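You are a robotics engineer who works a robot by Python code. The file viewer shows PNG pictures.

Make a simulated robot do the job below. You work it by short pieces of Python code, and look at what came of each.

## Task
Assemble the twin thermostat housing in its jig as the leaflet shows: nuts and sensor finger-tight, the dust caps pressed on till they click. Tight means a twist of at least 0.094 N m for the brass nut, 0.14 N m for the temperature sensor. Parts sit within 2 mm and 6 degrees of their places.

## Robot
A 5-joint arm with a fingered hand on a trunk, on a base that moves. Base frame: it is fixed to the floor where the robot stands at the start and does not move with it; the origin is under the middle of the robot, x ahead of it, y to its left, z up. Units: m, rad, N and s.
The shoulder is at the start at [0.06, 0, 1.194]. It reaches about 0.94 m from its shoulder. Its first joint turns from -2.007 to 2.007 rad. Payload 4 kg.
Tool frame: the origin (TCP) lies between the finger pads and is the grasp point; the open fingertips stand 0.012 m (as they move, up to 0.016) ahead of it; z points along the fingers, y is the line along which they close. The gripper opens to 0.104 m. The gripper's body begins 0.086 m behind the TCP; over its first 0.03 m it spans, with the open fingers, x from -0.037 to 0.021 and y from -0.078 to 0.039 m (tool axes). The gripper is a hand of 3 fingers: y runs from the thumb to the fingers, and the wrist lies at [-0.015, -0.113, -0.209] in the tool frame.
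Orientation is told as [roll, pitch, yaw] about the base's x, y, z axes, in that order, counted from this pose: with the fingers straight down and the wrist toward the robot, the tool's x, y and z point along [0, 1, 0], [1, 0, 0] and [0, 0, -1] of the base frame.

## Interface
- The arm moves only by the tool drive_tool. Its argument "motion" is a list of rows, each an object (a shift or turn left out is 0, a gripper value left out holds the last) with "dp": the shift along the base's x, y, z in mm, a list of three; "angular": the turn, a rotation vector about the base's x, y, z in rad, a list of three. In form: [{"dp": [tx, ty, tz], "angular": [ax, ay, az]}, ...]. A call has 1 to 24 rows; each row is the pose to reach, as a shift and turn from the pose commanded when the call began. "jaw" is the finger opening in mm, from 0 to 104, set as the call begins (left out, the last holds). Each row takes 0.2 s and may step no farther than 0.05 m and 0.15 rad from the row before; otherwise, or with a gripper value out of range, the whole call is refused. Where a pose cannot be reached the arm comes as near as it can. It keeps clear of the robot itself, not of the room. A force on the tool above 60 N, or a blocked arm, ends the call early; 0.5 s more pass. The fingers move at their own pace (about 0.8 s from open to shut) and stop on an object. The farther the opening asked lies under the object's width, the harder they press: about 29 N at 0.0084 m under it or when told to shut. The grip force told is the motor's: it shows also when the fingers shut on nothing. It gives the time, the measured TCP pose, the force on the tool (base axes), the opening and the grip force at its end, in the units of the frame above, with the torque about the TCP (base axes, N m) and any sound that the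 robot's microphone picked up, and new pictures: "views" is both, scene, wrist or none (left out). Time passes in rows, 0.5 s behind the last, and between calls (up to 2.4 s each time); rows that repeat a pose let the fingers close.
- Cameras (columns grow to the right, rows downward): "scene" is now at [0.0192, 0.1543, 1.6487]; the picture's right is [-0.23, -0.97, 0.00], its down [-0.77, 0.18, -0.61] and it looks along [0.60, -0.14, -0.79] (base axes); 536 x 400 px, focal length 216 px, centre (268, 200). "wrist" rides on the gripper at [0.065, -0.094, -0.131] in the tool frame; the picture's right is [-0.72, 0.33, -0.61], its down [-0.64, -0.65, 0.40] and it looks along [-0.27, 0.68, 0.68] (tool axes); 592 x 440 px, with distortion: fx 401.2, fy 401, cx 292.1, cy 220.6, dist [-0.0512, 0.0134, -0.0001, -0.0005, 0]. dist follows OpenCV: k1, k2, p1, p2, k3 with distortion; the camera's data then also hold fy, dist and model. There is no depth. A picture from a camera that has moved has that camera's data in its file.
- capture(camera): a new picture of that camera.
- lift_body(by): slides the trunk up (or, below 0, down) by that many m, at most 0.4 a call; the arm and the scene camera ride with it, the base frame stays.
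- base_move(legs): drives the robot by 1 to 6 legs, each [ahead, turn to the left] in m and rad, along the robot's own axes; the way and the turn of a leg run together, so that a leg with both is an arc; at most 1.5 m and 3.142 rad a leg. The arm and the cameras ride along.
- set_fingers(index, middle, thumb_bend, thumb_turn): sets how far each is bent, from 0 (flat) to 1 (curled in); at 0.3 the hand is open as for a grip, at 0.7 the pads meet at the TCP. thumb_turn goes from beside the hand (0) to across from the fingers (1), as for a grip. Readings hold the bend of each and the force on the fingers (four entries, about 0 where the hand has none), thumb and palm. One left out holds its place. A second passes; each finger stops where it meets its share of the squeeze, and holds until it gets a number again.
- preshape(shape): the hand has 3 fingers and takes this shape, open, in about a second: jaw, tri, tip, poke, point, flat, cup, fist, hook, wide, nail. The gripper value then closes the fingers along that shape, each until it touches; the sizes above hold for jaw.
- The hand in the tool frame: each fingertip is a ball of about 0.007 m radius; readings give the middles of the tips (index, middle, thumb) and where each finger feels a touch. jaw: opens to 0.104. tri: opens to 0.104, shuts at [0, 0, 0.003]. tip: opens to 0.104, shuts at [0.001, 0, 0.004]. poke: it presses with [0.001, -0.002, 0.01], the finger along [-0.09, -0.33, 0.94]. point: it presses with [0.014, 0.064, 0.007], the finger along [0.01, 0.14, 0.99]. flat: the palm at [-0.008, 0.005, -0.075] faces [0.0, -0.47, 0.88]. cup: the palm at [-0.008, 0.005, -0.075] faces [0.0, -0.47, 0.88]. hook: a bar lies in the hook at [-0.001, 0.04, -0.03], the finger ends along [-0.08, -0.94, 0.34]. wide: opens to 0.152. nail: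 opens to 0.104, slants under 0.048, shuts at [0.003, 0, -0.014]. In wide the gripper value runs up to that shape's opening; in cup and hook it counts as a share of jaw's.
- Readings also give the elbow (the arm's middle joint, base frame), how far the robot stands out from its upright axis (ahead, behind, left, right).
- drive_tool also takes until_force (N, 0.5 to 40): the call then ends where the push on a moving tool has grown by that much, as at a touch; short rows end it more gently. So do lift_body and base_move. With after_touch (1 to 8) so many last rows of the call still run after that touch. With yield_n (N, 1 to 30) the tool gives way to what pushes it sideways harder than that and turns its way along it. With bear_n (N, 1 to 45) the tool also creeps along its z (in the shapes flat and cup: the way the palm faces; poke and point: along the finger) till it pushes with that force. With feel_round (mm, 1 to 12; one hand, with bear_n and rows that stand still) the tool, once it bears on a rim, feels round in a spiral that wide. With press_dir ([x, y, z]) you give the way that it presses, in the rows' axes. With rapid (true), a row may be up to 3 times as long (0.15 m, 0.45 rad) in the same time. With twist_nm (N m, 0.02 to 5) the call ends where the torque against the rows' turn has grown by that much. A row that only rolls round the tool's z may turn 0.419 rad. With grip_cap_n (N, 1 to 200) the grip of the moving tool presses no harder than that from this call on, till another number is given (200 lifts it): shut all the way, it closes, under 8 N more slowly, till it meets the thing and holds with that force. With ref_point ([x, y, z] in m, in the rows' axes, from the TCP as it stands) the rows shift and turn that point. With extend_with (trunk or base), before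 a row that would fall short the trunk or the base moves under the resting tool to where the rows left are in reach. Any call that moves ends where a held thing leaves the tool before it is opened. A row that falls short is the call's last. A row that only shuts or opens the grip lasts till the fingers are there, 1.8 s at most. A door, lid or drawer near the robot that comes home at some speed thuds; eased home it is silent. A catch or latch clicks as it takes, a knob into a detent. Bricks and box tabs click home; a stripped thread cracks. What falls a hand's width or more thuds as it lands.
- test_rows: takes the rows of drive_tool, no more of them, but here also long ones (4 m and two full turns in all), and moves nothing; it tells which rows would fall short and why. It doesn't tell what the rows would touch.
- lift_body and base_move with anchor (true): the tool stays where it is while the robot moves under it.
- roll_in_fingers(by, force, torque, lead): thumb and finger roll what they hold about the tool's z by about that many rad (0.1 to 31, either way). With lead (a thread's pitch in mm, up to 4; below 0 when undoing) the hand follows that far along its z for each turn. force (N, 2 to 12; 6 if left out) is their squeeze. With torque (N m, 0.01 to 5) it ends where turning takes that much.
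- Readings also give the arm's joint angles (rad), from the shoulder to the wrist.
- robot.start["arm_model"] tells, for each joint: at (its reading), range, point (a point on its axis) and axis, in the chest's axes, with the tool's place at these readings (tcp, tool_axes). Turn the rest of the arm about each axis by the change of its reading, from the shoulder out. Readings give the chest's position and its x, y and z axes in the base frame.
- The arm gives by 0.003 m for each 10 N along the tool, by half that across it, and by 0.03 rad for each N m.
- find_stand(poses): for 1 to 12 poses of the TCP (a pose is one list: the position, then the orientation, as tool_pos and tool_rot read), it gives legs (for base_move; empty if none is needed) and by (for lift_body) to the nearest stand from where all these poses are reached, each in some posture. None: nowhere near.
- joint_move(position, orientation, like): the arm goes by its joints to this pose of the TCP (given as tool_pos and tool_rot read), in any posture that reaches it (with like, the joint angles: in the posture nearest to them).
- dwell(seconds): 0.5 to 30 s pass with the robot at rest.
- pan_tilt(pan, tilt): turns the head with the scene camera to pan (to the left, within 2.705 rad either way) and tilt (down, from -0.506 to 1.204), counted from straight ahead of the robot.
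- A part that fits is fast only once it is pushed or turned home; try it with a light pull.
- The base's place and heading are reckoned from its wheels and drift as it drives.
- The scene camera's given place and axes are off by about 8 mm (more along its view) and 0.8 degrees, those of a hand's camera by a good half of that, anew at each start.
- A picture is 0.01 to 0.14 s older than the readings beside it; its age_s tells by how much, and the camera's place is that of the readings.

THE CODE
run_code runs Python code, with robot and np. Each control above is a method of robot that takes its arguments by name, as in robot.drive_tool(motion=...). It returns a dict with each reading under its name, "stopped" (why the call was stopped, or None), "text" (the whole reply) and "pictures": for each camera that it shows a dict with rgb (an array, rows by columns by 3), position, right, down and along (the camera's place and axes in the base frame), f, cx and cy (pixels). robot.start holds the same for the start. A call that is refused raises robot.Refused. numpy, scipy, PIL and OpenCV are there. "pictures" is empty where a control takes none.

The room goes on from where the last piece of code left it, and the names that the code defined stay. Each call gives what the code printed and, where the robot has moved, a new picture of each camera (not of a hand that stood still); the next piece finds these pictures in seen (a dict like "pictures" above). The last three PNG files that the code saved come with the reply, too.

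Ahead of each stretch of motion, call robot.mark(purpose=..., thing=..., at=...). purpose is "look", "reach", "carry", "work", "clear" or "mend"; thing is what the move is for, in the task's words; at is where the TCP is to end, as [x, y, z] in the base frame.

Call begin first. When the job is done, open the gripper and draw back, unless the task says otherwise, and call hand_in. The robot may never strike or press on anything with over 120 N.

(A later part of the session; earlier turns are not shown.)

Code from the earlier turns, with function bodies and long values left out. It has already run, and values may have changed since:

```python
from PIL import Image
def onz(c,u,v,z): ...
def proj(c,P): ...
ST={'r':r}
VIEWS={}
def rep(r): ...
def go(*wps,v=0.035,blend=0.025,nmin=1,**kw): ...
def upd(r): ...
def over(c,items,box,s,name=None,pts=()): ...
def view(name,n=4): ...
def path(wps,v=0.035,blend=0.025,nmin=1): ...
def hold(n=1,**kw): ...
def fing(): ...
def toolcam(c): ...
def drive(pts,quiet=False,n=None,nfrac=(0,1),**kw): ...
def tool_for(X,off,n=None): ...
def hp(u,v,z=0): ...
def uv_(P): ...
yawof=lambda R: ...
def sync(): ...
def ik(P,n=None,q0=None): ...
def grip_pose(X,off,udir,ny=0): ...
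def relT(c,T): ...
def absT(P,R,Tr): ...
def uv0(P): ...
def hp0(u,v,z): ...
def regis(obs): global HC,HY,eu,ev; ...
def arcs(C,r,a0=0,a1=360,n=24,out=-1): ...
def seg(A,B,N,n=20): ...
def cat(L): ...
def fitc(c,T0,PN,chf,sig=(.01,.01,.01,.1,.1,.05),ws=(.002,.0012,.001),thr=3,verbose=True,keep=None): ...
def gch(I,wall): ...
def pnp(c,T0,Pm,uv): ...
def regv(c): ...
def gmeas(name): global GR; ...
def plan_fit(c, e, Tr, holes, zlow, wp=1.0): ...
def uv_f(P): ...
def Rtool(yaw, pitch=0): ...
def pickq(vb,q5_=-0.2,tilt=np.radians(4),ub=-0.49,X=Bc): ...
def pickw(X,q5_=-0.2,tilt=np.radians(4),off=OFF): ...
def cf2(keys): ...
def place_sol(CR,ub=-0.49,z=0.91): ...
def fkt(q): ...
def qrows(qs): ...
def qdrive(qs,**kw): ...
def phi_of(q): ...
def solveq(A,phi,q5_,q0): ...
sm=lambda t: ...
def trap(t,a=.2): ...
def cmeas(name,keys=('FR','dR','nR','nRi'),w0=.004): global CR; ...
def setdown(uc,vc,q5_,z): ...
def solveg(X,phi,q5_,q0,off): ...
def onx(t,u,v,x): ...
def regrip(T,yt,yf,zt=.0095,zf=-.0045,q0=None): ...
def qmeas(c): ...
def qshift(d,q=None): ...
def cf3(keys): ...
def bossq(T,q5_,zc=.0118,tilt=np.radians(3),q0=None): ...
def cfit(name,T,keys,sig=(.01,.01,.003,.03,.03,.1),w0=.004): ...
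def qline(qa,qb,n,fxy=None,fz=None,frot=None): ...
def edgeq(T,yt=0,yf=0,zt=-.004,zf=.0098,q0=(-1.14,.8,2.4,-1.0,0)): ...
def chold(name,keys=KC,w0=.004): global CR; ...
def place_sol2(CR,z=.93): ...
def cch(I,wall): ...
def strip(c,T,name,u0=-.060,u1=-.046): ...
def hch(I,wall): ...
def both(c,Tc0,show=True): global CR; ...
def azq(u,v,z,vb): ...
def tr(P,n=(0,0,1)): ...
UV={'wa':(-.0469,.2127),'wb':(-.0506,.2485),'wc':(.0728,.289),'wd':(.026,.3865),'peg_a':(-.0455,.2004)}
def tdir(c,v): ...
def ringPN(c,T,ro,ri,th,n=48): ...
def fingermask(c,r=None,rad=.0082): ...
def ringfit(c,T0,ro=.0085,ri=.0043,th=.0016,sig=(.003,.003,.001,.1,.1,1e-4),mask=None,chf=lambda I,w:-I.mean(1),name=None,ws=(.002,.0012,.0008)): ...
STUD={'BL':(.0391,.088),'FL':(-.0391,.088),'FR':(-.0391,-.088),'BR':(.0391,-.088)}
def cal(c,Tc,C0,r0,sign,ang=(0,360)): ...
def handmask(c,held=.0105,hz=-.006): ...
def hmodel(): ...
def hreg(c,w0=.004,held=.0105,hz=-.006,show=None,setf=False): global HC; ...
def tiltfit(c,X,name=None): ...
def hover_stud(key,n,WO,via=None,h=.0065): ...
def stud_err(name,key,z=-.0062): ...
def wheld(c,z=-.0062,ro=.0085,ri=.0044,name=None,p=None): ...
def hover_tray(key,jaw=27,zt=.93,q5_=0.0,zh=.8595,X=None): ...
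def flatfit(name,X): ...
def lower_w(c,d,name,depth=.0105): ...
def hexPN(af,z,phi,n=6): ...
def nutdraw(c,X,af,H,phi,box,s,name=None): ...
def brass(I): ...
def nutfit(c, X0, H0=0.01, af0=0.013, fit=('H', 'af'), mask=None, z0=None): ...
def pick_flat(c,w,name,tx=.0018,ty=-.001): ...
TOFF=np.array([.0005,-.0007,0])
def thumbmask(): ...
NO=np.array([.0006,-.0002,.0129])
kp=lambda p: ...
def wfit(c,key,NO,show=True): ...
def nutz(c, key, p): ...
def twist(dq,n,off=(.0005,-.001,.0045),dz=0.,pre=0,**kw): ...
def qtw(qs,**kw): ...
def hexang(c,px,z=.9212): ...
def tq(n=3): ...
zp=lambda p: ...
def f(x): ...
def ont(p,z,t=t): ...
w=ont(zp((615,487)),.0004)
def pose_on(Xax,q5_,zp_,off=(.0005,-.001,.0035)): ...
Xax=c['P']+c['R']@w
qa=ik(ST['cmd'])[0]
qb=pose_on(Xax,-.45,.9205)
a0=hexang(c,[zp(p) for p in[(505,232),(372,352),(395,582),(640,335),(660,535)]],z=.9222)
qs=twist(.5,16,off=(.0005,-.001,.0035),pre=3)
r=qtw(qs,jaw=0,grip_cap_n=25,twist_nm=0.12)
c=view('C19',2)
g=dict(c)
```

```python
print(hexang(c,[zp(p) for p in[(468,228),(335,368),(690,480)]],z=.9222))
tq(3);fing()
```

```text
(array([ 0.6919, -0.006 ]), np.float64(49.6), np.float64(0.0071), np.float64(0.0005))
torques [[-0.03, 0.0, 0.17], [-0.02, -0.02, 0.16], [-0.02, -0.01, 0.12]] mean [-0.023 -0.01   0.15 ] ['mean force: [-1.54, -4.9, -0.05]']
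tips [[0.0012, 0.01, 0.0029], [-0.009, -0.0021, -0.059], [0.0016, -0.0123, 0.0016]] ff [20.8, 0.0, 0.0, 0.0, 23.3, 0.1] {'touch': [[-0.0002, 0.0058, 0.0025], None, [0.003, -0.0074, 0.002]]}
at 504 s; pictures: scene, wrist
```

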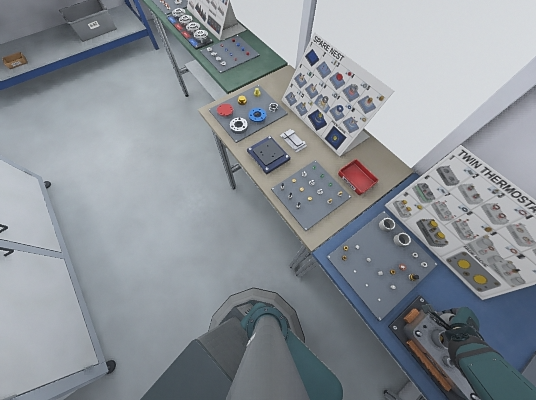

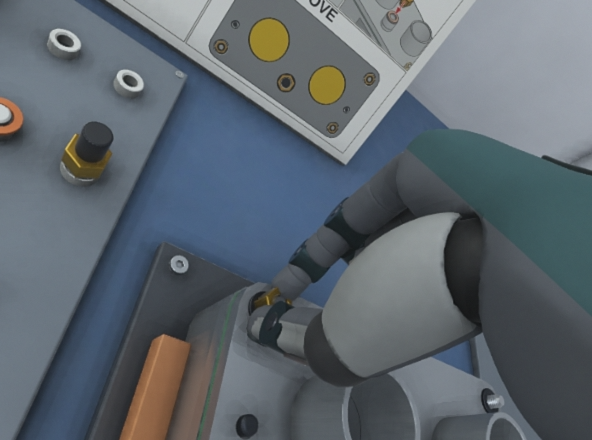

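```python
sync()
def reach_nut(key,zt=.958,jaw=21):
    Xn=hp(*UV[key],-.042);Ph=tool_for(np.r_[Xn[:2],.8855],TOFF,[0,0,1.])
    robot.mark(purpose='reach',thing='brass nut',at=Ph.tolist())
    m=ST['cmd']*.35+Ph*.65
    pts=path([np.r_[ST['cmd'][:2],zt],np.r_[m[:2],zt-.005],Ph+[0,0,.03],Ph],v=.035,blend=.04)
    r=drive([ST['cmd']]+list(pts),n=[0,0,1.],nfrac=(.15,.7),jaw=jaw);fing();return Xn
def see_nut(name,Xn):
    c=view(name);X,phi,H,af,box=nutfit(c,Xn,mask=fingermask(c));w=c['R'].T@(X-c['P']);print(uv_(X),'flat',np.degrees(phi).round(1),'tool yaw',np.degrees(c['r']['tool_rot'][2]).round(1),H.round(4),af.round(4),'in tool',w.round(4))
    nutdraw(c,X,af,H,phi,box,10,'a.png');return c,X,w
Xn=reach_nut('nB')
c,X,w=see_nut('C20',Xn)
```

```text
t 509.4 P [0.5398, 0.2397, 0.8849] rot [0.002, 0.001, 0.533] F [0.4, -0.8, -0.5] T [0.01, -0.01, 0.0] gap 0.0242 g 0.1 joints allow a turn about the tool's z of: [0.0, 0.0]
   fused [0.5394 0.2393 0.885 ] err [-1.   1.1 -0.5]
tips [[0.0, 0.0183, 0.0047], [-0.0089, -0.0034, -0.0482], [-0.0003, -0.0188, 0.0028]] ff [0.0, 0.1, 0.0, 0.0, 0.0, 0.1] {}
[-0.0447  0.3656  0.858 ] flat 42.3 tool yaw 30.5 0.01 0.0126 in tool [-0.     -0.0007  0.0269]
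at 509 s; pictures: scene, wrist, a.png
```

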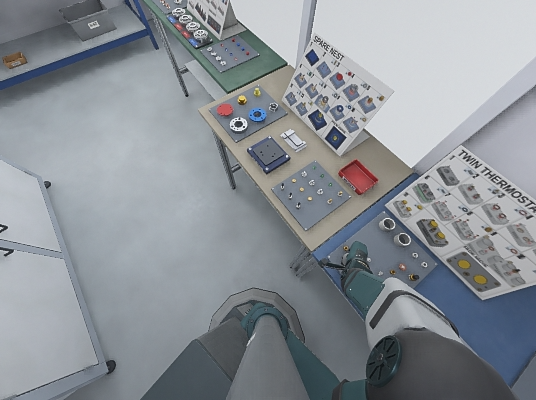

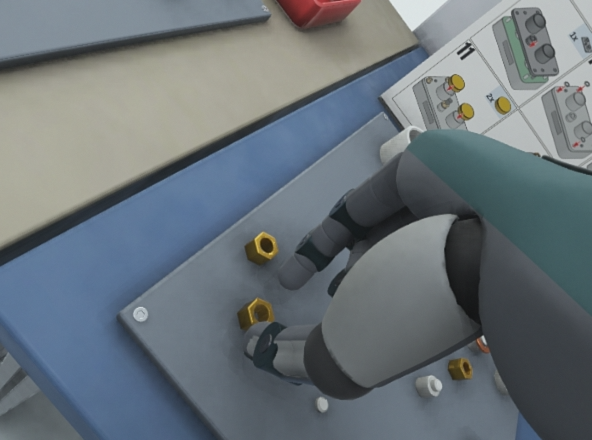

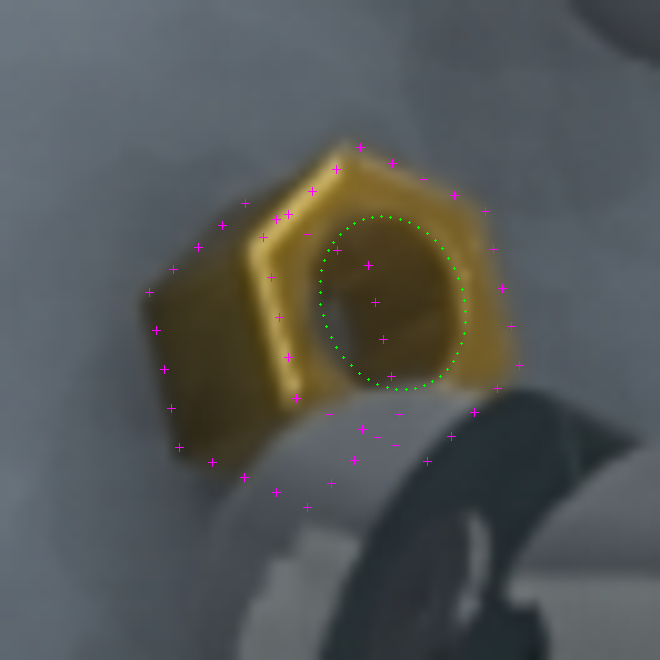

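```python
def pick_nut(c,w,name):
    a=ST['cmd']+tdir(c,[w[0]-.0003,w[1]+.0007,0]);D=w[2]-.0105
    r=drive([a+[0,0,-z] for z in np.linspace(0,D,5)[1:]],until_force=2.5,quiet=True);rep(r);fing()
    r=hold(4,jaw=0,grip_cap_n=6,quiet=True);rep(r);fing()
    c1=view(name+'a')
    robot.mark(purpose='carry',thing='brass nut',at=(ST['cmd']+[0,0,.018]).tolist())
    r=drive([ST['cmd']+[0,0,z] for z in(.004,.011,.018)],quiet=True);rep(r);fing()
    c2=view(name+'b')
    a=np.hstack([over(k,[],(245,270,305,330),7) for k in(VIEWS['C4'],c1,c2)]);Image.fromarray(a).save('a.png');return c1,c2
c1,c2=pick_nut(c,w,'C21')
```

```text
t 511.0 P [0.54, 0.2373, 0.8698] rot [0.002, -0.001, 0.533] F [0.4, -0.4, 0.3] T [-0.01, -0.02, -0.01] gap 0.0206 g 12.2 touch: [[0.0007, 0.0072, 0.0023], -, [0.0014, -0.0052, 0.0015]] joints allow a turn about the tool's z of: [0.0, 0.0] stopped in row 4: the force on the tool changed by as much as was asked; the commanded pose now lies on the row's line, as far along as the tool got
tips [[0.0012, 0.0111, 0.0027], [-0.0079, -0.0045, -0.049], [0.0011, -0.0124, 0.0004]] ff [6.0, 0.1, 0.0, 0.0, 6.3, 0.1] {'touch': [[0.0007, 0.0072, 0.0023], None, [0.0014, -0.0052, 0.0015]]}
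t 512.3 P [0.5398, 0.2384, 0.8701] rot [0.002, -0.001, 0.533] F [-0.6, -0.4, 1.6] T [-0.01, 0.01, 0.0] gap 0.0131 g 5.9 mean force: [-0.31, -0.07, 0.65] touch: [[0.0012, 0.0076, 0.0029], -, [0.0003, -0.0057, 0.0033]] joints allow a turn about the tool's z of: [0.0, 0.0]
tips [[0.0005, 0.0119, 0.0035], [-0.0084, -0.003, -0.0589], [0.0002, -0.012, 0.003]] ff [3.6, 0.0, 0.0, 0.0, 4.2, 0.0] {'touch': [[0.0012, 0.0076, 0.0029], None, [0.0003, -0.0057, 0.0033]]}
t 513.4 P [0.5407, 0.2374, 0.8887] rot [0.004, -0.001, 0.532] F [0.1, 0.4, 0.5] T [-0.01, 0.04, 0.02] gap 0.0124 g 5.9 touch: [[0.0009, 0.0073, 0.0025], -, [0.0011, -0.0057, 0.0025]] joints allow a turn about the tool's z of: [0.0, 0.0]
tips [[0.0005, 0.0119, 0.0035], [-0.0084, -0.003, -0.0589], [0.0002, -0.012, 0.003]] ff [4.4, 0.0, 0.0, 0.0, 4.4, 0.0] {'touch': [[0.0009, 0.0073, 0.0025], None, [0.0011, -0.0057, 0.0025]]}
at 513 s; pictures: scene, wrist, a.png
```

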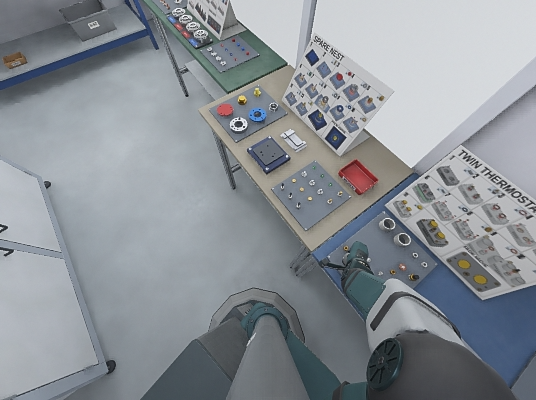

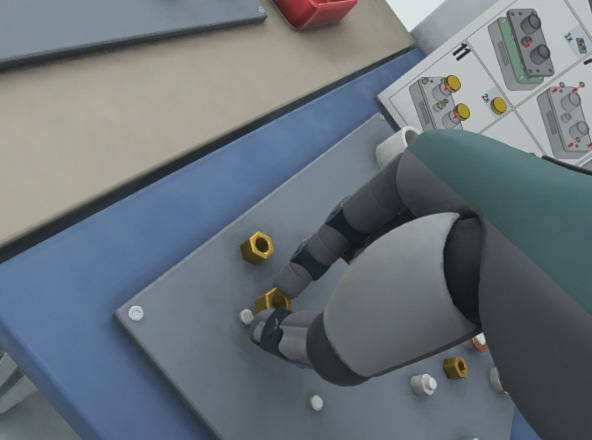

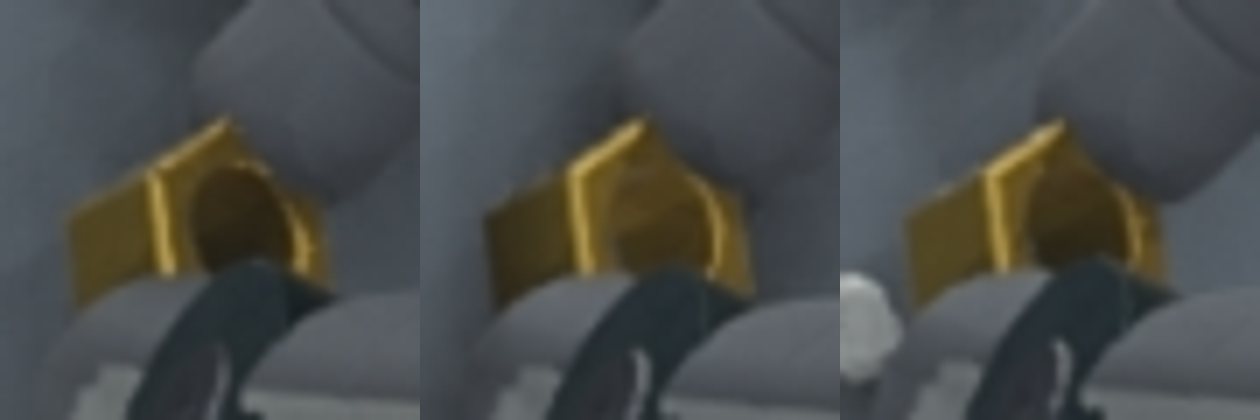

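```python
def carry_nut(key,zt=.956,bias=(.001,.0012),h=.0045):
    Xs=hp(STUD[key][0]+bias[0],STUD[key][1]+bias[1],.0202);Ph=tool_for(Xs+[0,0,h],NO,[0,0,1.])
    robot.mark(purpose='carry',thing='brass nut',at=Ph.tolist())
    m=ST['cmd']*.8+Ph*.2
    r=go(np.r_[m[:2],zt],np.r_[Ph[:2],zt+.002],Ph,v=0.03,blend=.035,n=[0,0,1.]);fing()
carry_nut('FL')
c=view('C22');d=wfit(c,'FL',NO)
a=np.hstack([over(k,[],(245,270,305,330),9) for k in(c2,c)]);Image.fromarray(a).save('b.png')
```

```text
t 516.3 P [0.6176, -0.0264, 0.9369] rot [0.0, -0.004, -0.024] F [-0.1, -0.1, 0.8] T [-0.02, 0.04, 0.03] gap 0.0124 g 6.6 touch: [[0.0001, 0.0072, 0.0036], -, [0.0009, -0.0071, 0.0028]] joints allow a turn about the tool's z of: [0.0, 0.0]
   fused [ 0.6182 -0.0265  0.9379] err [-0.4  0.2  0.3]
tips [[0.0005, 0.0119, 0.0035], [-0.0084, -0.003, -0.0589], [-0.0004, -0.0119, 0.0014]] ff [4.4, 0.0, 0.0, 0.0, 4.3, 0.0] {'touch': [[0.0001, 0.0072, 0.0036], None, [0.0009, -0.0071, 0.0028]]}
fitc [-0.59 -1.05 -0.  ] [-0.  0.  0.] 22 med px 0.087
FL [-0.0399  0.0871  0.9104] stud-nut [-1.46 -2.48 -4.71]
at 516 s; pictures: scene, wrist, a.png, b.png
```

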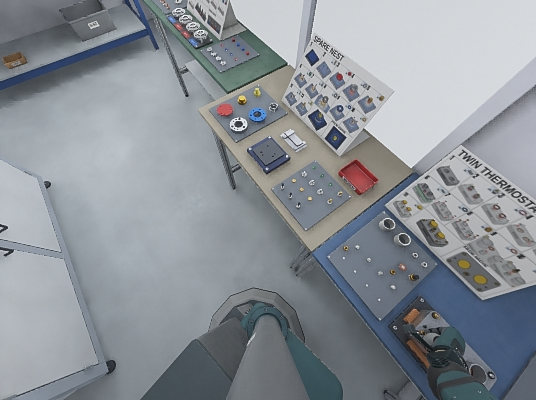

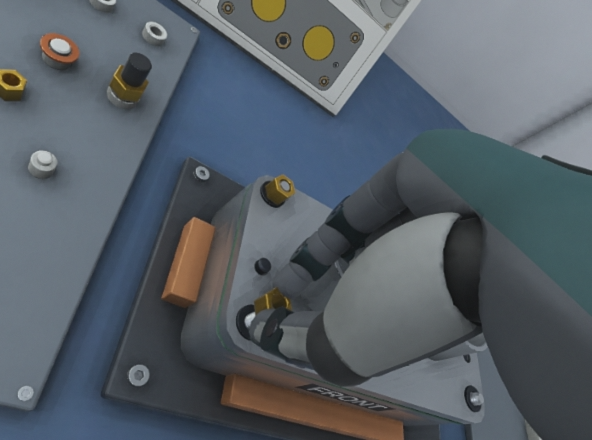

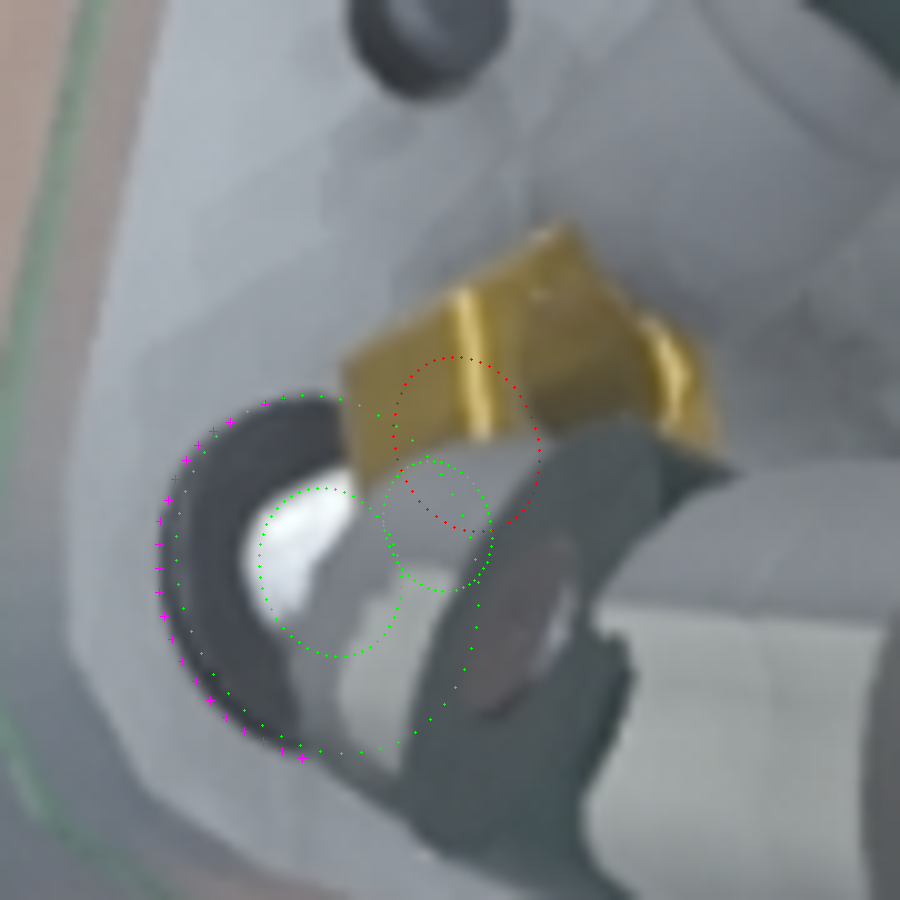

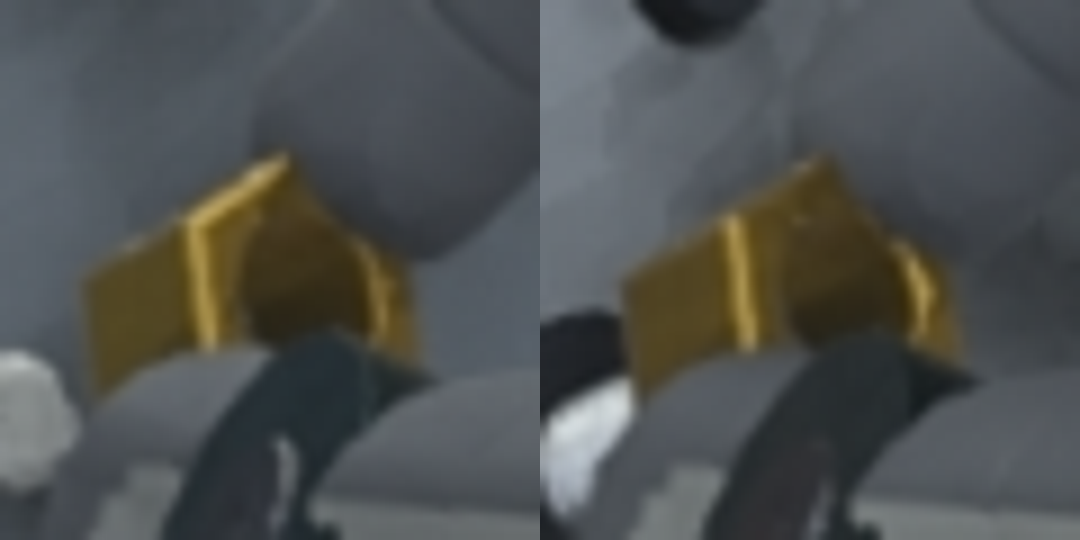

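```python
def step1(c,d,key,name):
    a=ST['cmd']+np.r_[d[:2],0]+tdir(c,[.0002,-.0005,0]);D=-d[2]-.002
    r=drive([a+[0,0,-D*.5],a+[0,0,-D]],quiet=True);rep(r)
    c=view(name);return c,wfit(c,key,NO)
c,d=step1(c,d,'FL','C23')
```

```text
t 517.1 P [0.6172, -0.0286, 0.9338] rot [-0.002, -0.004, -0.024] F [-0.3, -0.5, -0.5] T [-0.01, -0.03, -0.03] gap 0.0124 g 5.5 touch: [[0.0005, 0.0074, 0.0033], -, [0.0009, -0.0067, 0.0027]] joints allow a turn about the tool's z of: [0.0, 0.0]
fitc [-0.69 -0.88 -0.  ] [-0.  0. -0.] 22 med px 0.089
FL [-0.04    0.0873  0.9104] stud-nut [ 0.6   0.39 -2.12]
at 519 s; pictures: scene, wrist, a.png
```

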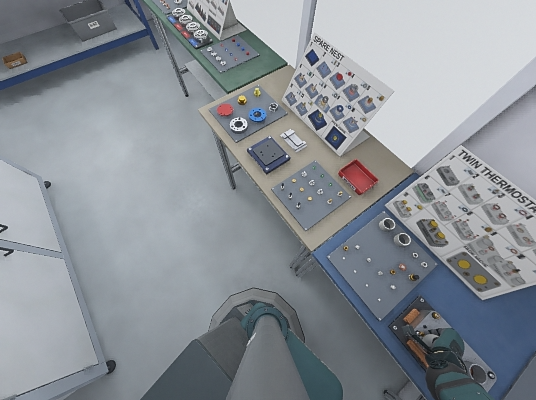

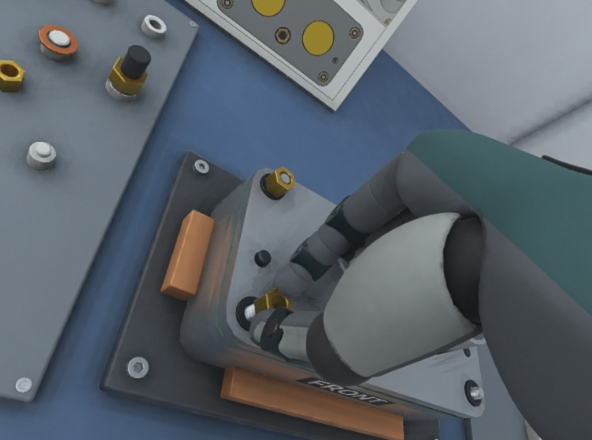

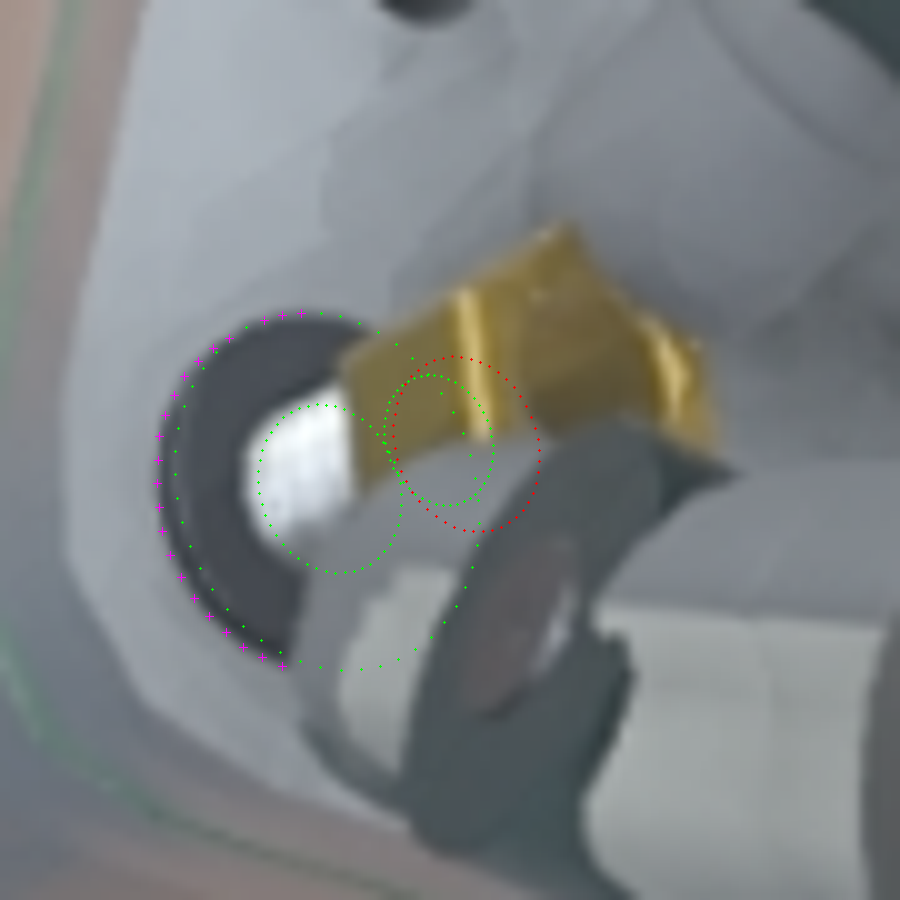

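```python
def step2(c,d,key,name):
    a=ST['cmd']+np.r_[d[:2],0]+tdir(c,[.0002,-.0005,0]);D=-d[2]+.005
    r=drive([a+[0,0,-z] for z in np.linspace(.0008,D,6)],until_force=2.5,quiet=True);rep(r);fing()
    c=view(name);print(c['P']);return c,wfit(c,key,NO)
c,d=step2(c,d,'FL','C24')
```

```text
t 520.7 P [0.6185, -0.0281, 0.9291] rot [-0.002, -0.004, -0.024] F [-0.5, -0.3, 1.5] T [-0.05, 0.03, 0.0] gap 0.0089 g 6.0 touch: [[0.0009, 0.0069, 0.0035], -, [-0.0001, -0.0054, 0.0028]] joints allow a turn about the tool's z of: [0.0, 0.0] stopped in row 6: the force on the tool changed by as much as was asked; the commanded pose now lies on the row's line, as far along as the tool got
tips [[0.001, 0.0097, 0.0026], [-0.0084, -0.003, -0.0589], [0.0, -0.0107, 0.0032]] ff [4.6, 0.0, 0.0, 0.0, 4.4, 0.0] {'touch': [[0.0009, 0.0069, 0.0035], None, [-0.0001, -0.0054, 0.0028]]}
[ 0.6178 -0.0287  0.9301]
fitc [-0.23 -0.57 -0.  ] [-0.  0. -0.] 17 med px 0.106
FL [-0.0395  0.0875  0.9104] stud-nut [-0.08  0.05  2.99]
at 521 s; pictures: scene, wrist, a.png
```

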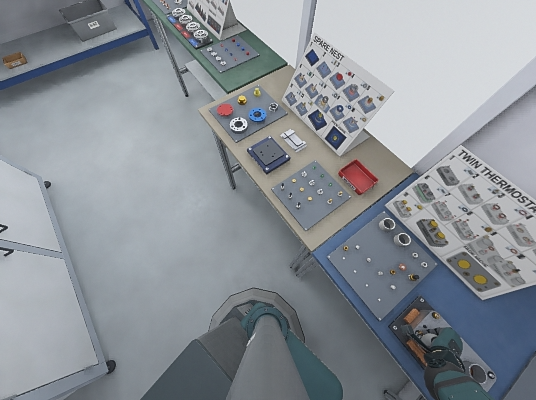

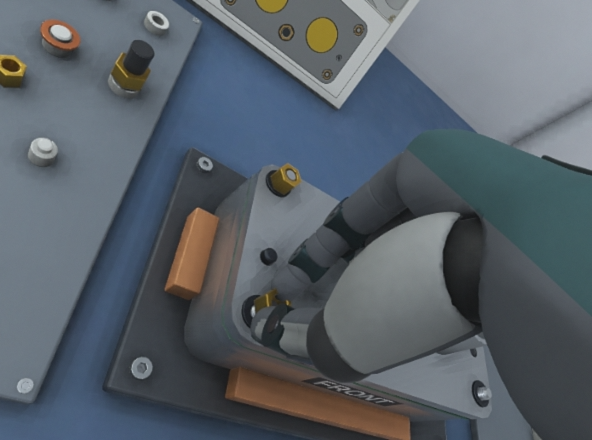

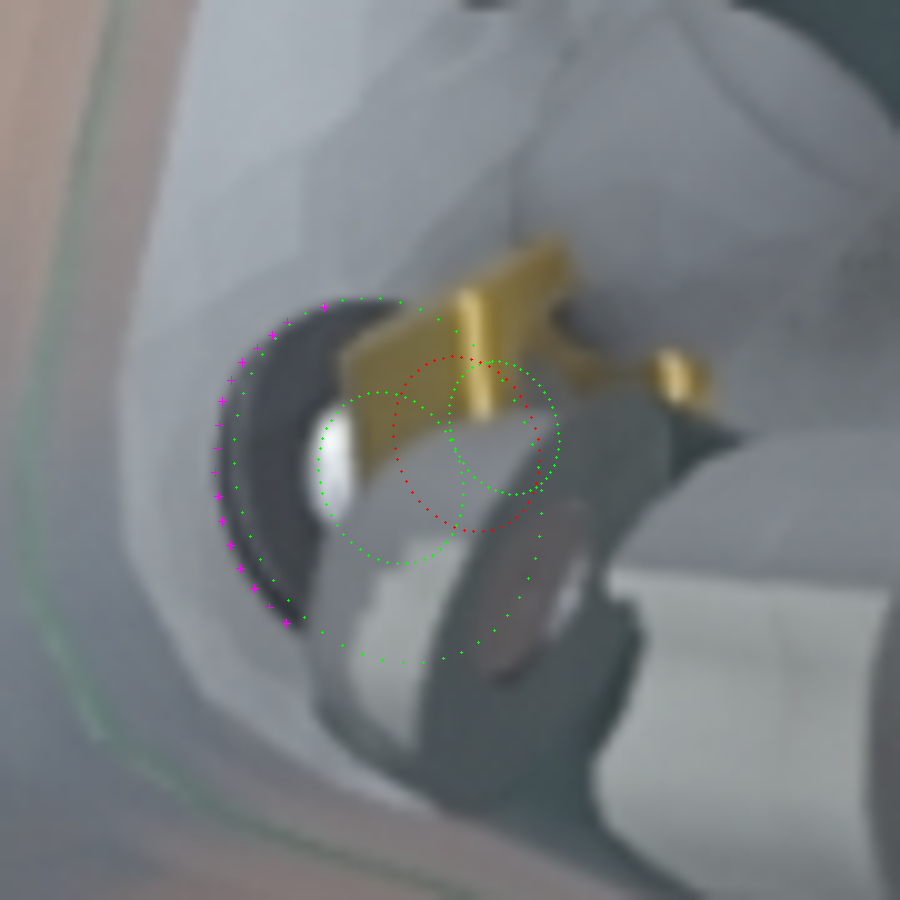

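```python
def holefit(c,z0=.0005,name='a.png'):
    # nut top face: fit hexagon silhouette along the tool frame, z from the washer
    t=toolcam(c);g=dict(c);g['rgb']=255*np.clip(c['rgb']/200,0,1)**.7
    over(g,[],(240,270,310,340),13,name,pts=proj(t,[[.0005,-.001,z] for z in(-.002,0,.002)]))
robot.mark(purpose='work',thing='brass nut',at=(ST['cmd']+[0,0,-.005]).tolist())
a=ST['cmd']+[.0003,0,0]
r=drive([a,a+[0,0,-.0005],a+[0,0,-.0018]],jaw=19,quiet=True);rep(r);fing()
c=view('C25');print(c['P']);holefit(c);holefit(VIEWS['C8'],name='b.png')
```

```text
t 522.9 P [0.6168, -0.028, 0.9263] rot [-0.002, -0.004, -0.024] F [0.0, 0.6, -0.2] T [0.01, -0.01, 0.02] gap 0.0208 g 0.1 joints allow a turn about the tool's z of: [0.0, 0.0]
tips [[0.0, 0.0179, 0.0039], [-0.0094, -0.0033, -0.0486], [0.0001, -0.0164, 0.0023]] ff [0.0, 0.0, 0.1, 0.0, 0.0, 0.1] {}
[ 0.6175 -0.0287  0.9276]
at 523 s; pictures: scene, wrist, a.png, b.png
```

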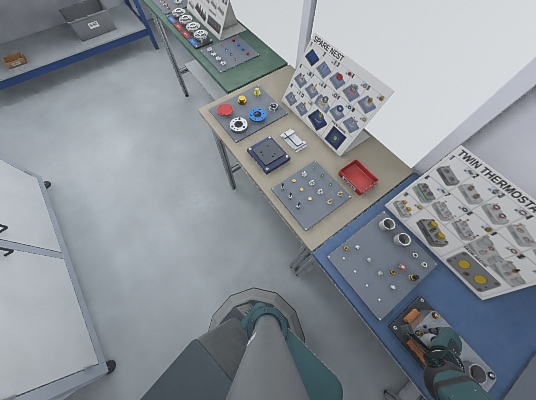

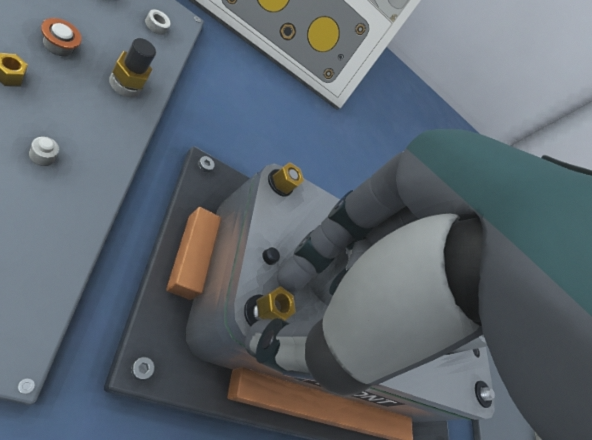

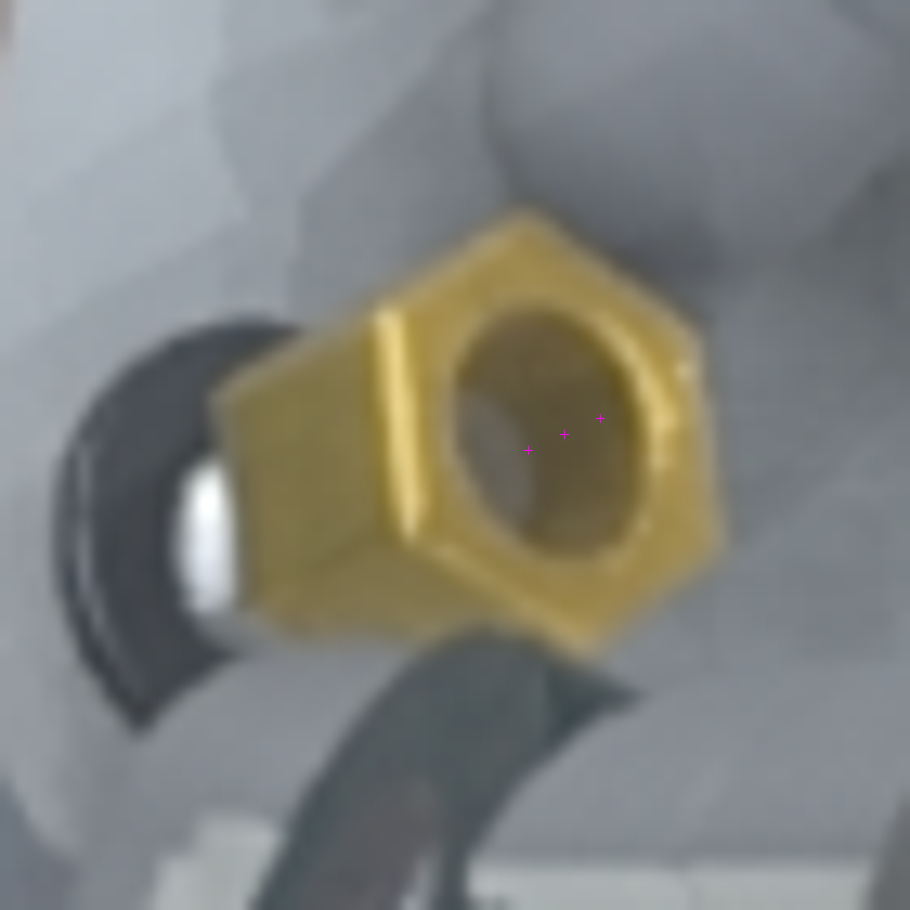

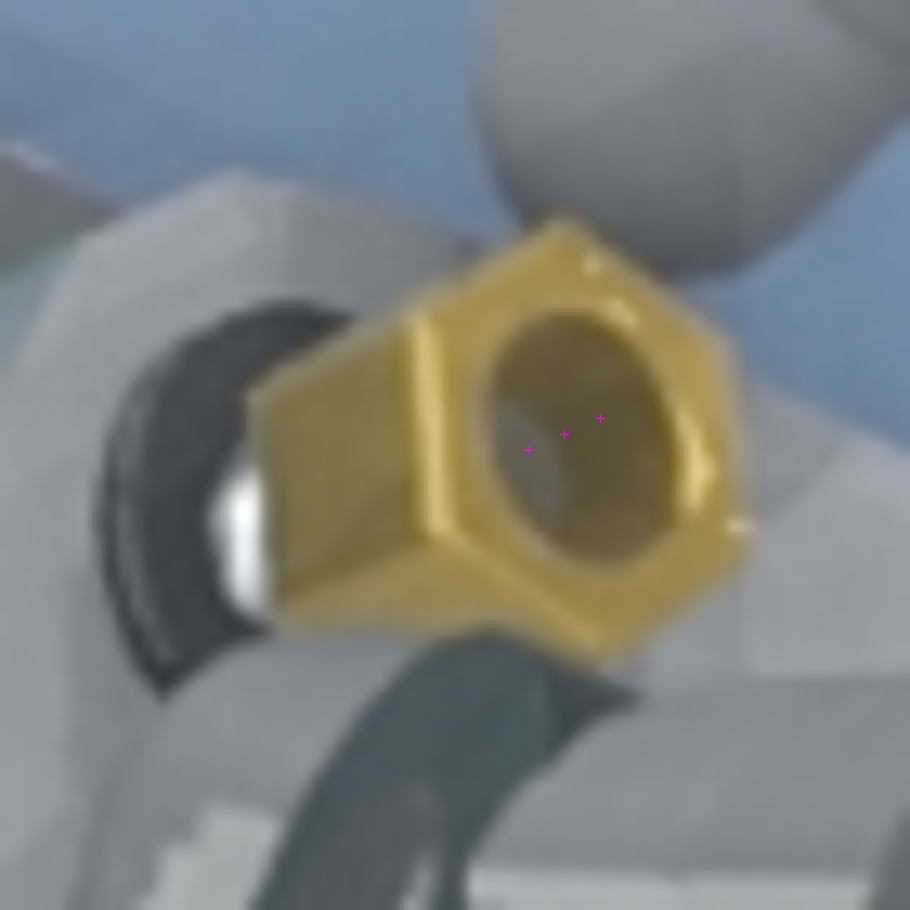

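```python
r=upd(robot.roll_in_fingers(by=23.5,force=9,torque=0.11,lead=0.7));rep(r);fing();sync()
c=view('C26',2);print(c['P']);holefit(c)
```

```text
t 584.0 P [0.6187, -0.0274, 0.9215] rot [0.003, -0.005, -0.032] F [-0.5, -0.9, 2.3] T [-0.01, -0.05, -0.05] gap 0.0092 g 9.1 mean force: [1.38, 0.25, 3.7] touch: [[0.002, 0.0077, 0.0068], -, [-0.0006, -0.0095, 0.0035]] fingers rolled: 22.218 strokes: 27 stopped: the wrist has no room to roll
tips [[0.0004, 0.0097, 0.0042], [-0.0075, -0.0026, -0.0584], [0.0012, -0.0142, 0.0026]] ff [12.6, 0.0, 0.0, 0.0, 8.7, 0.0] {'touch': [[0.002, 0.0077, 0.0068], None, [-0.0006, -0.0095, 0.0035]]}
[ 0.6189 -0.0283  0.9226]
at 584 s; pictures: scene, wrist, a.png
```

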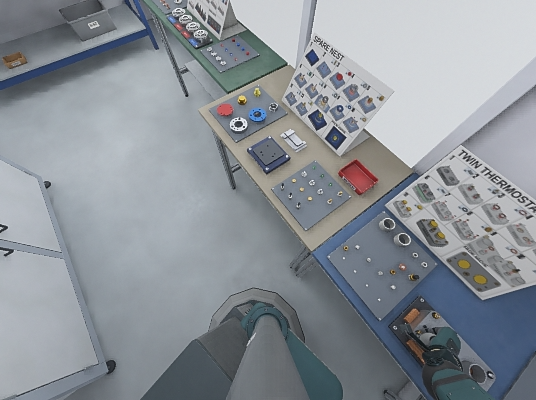

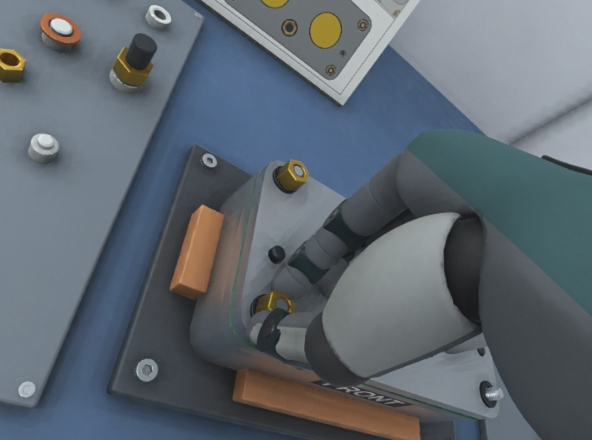

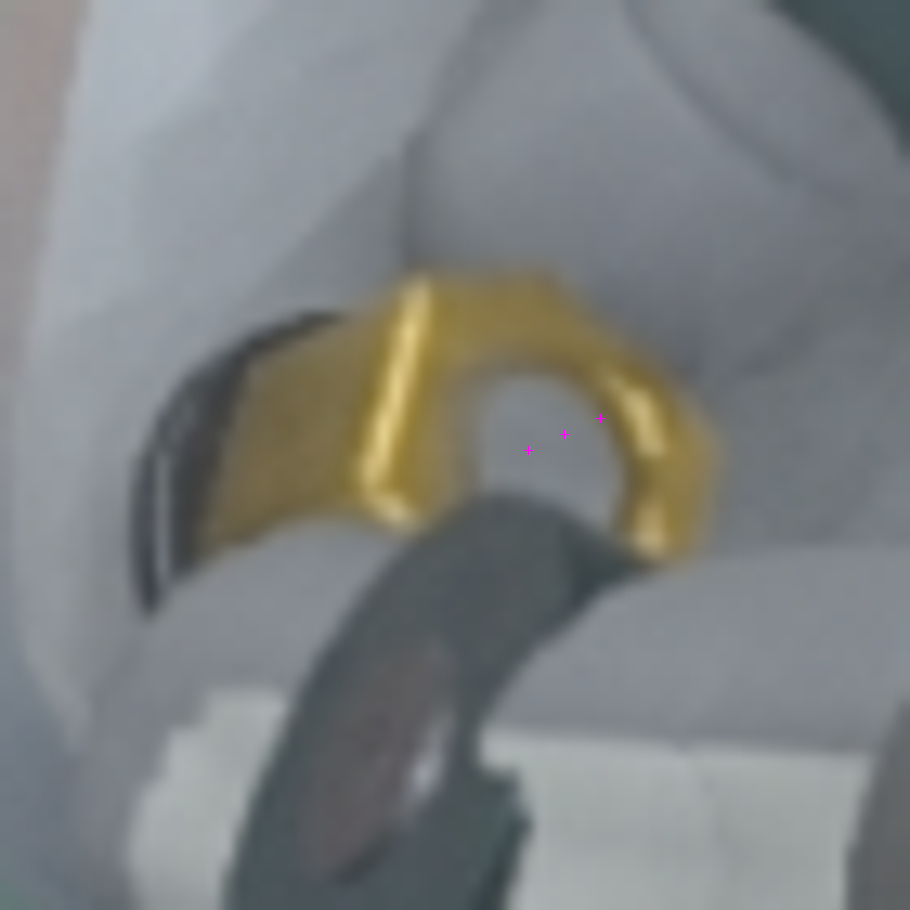

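```python
KEY='FL'
h=hexang(c,[zp(p) for p in[(418,272),(362,480),(722,455)]],z=c['P'][2]+.0002);print(h,'tool yaw',np.degrees(c['r']['tool_rot'][2]))
w=ont(zp((545,465)),.0);print(w.round(4))
for q5_ in(-.7,-.6,-.5,-.4):
    q=pose_on(c['P'],q5_,.9205);R=fkt(q)[1];print(q5_,np.degrees(np.arctan2(R[1,1],R[0,1])).round(1),np.degrees(np.arccos(-R[2,2])).round(1))
```

```text
(array([ 0.6163, -0.0275]), np.float64(7.5), np.float64(0.0076), np.float64(0.0001)) tool yaw -1.8334649444186344
[ 0.0007 -0.0024  0.    ]
-0.7 32.7 23.8
-0.6 28.0 20.5
-0.5 23.2 17.1
-0.4 18.3 13.7
at 584 s; pictures: none, as the robot has not moved
```

```python
def preroll(c,w,q5_,dz,name):
    Xax=c['P']+c['R']@w
    qa=ik(ST['cmd'])[0];qb=pose_on(Xax,q5_,c['P'][2]-.0035+dz)
    r=qdrive([qa,qa]+qline(qa,qb,max(3,int(np.ceil(abs(q5_-qa[4])/.11))),fz=lambda s:min(1,2*s)),jaw=20);fing()
    c=view(name);print(c['P'])
    g=dict(c);g['rgb']=255*np.clip(c['rgb']/200,0,1)**.7
    X=c['P']+c['R']@[.0005,-.001,.0035]
    over(g,[],(240,270,310,340),13,'a.png',pts=proj(c,[X,X+[0,0,.002]]));return c
c=preroll(c,w,-.62,.0016,'C27')
```

```text
t 586.7 P [0.6189, -0.0262, 0.9226] rot [-0.359, 0.087, 0.505] F [-0.3, 0.1, -0.5] T [0.01, 0.0, 0.01] gap 0.0188 g 0.0 joints allow a turn about the tool's z of: [0.0, 0.0]
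   q [-1.112  0.604  2.175 -0.283 -0.62 ] want [-1.111  0.605  2.177 -0.286 -0.62 ]
tips [[0.0007, 0.0171, 0.0042], [-0.0094, -0.0037, -0.0492], [0.0003, -0.0181, 0.0025]] ff [0.3, 0.0, 0.0, 0.1, 0.1, 0.0] {}
[ 0.6186 -0.0258  0.9243]
at 587 s; pictures: scene, wrist, a.png
```

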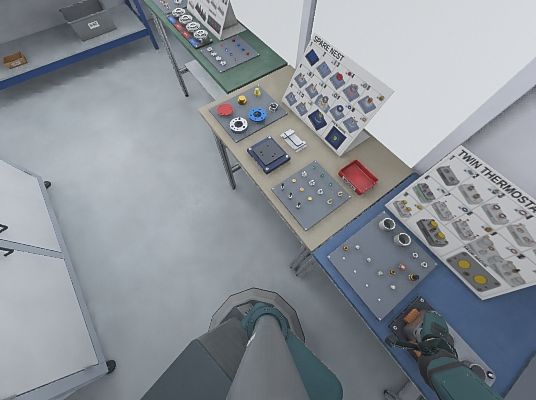

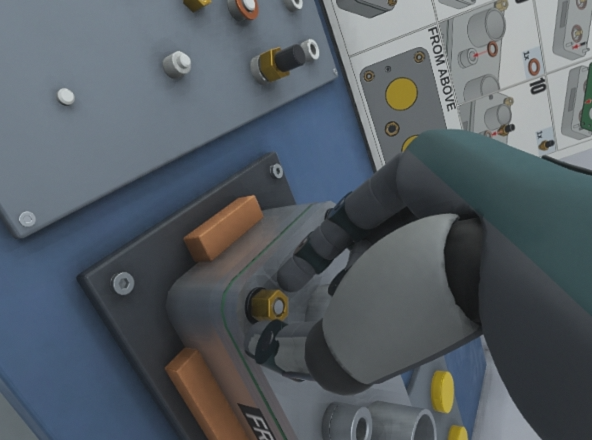

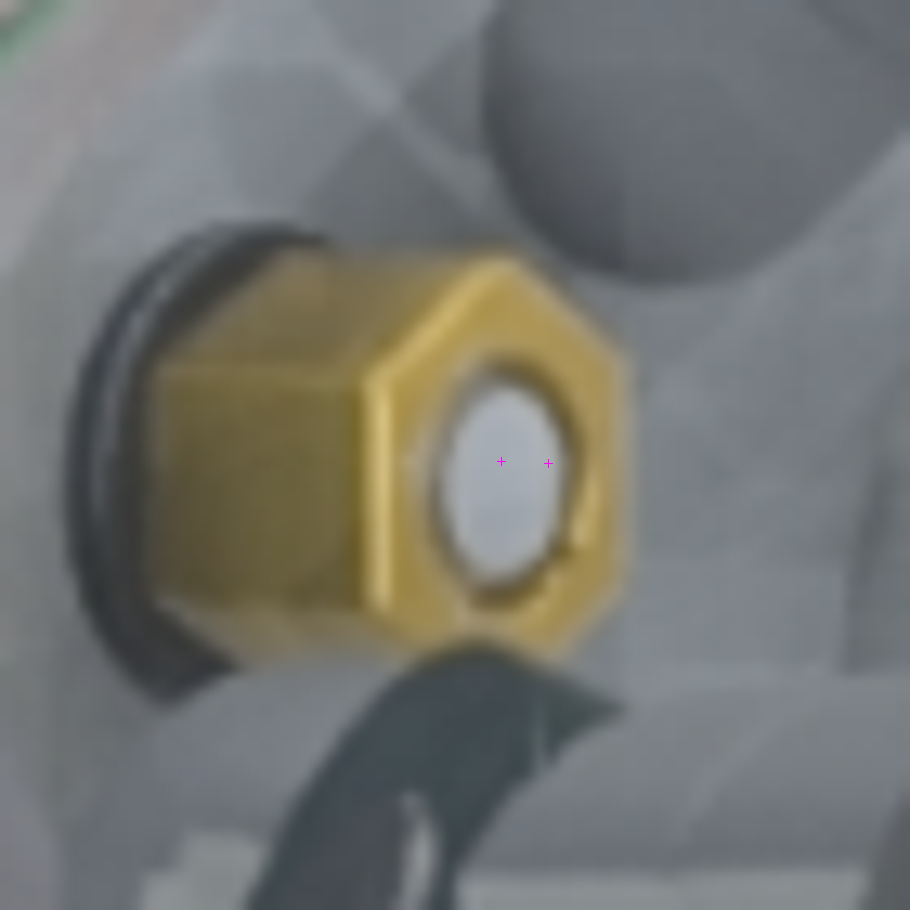

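```python
def twist(dq,n,off=(.0005,-.001,.0035),d=(0,0,0),pre=0):
    q=ik(ST['cmd'])[0];p,R=fkt(q);off=np.array(off);X=p+R@off+np.array(d);ph=phi_of(q);qs=[];q0=q
    for s in [0]*pre+list(np.linspace(0,dq,n+1)[1:]):
        q=solveg(X,ph,q0[4]+s,q,off);qs.append(q)
    return qs
Xp=c['P']+c['R']@[.0005,-.001,.0035];Xh=onz(c,*zp((502,485)),Xp[2]+.0015);dd=np.r_[(Xh-Xp)[:2],0];print(dd)
print(hexang(c,[zp(p) for p in[(500,252),(365,375),(368,612),(628,358),(628,570)]],z=Xp[2]+.0015))
qs=twist(.66,21,d=dd*.8,pre=3)
r=qtw(qs,jaw=0,grip_cap_n=25,twist_nm=0.12)
c=view('C28',2);holefit(c)
```

```text
[-0.0019  0.      0.    ]
(array([ 0.6159, -0.0269]), np.float64(11.4), np.float64(0.0076), np.float64(0.0003))
t 593.0 P [0.6204, -0.0276, 0.9286] rot [0.025, -0.011, -0.063] F [4.8, -1.1, 10.8] T [-0.04, -0.06, 0.02] gap 0.006 g 24.7 touch: [[0.0005, 0.0044, 0.0095], -, [-0.0013, -0.006, 0.0084]] joints allow a turn about the tool's z of: [0.0, 0.0]
tips [[0.0023, 0.0053, 0.0022], [-0.0092, -0.0019, -0.0588], [-0.0048, -0.004, 0.0006]] ff [25.8, 0.0, 0.0, 0.0, 23.3, 0.0] {'touch': [[0.0005, 0.0044, 0.0095], None, [-0.0013, -0.006, 0.0084]]}
   q [-1.058  0.592  2.189 -0.295  0.04 ]
at 593 s; pictures: scene, wrist, a.png
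```

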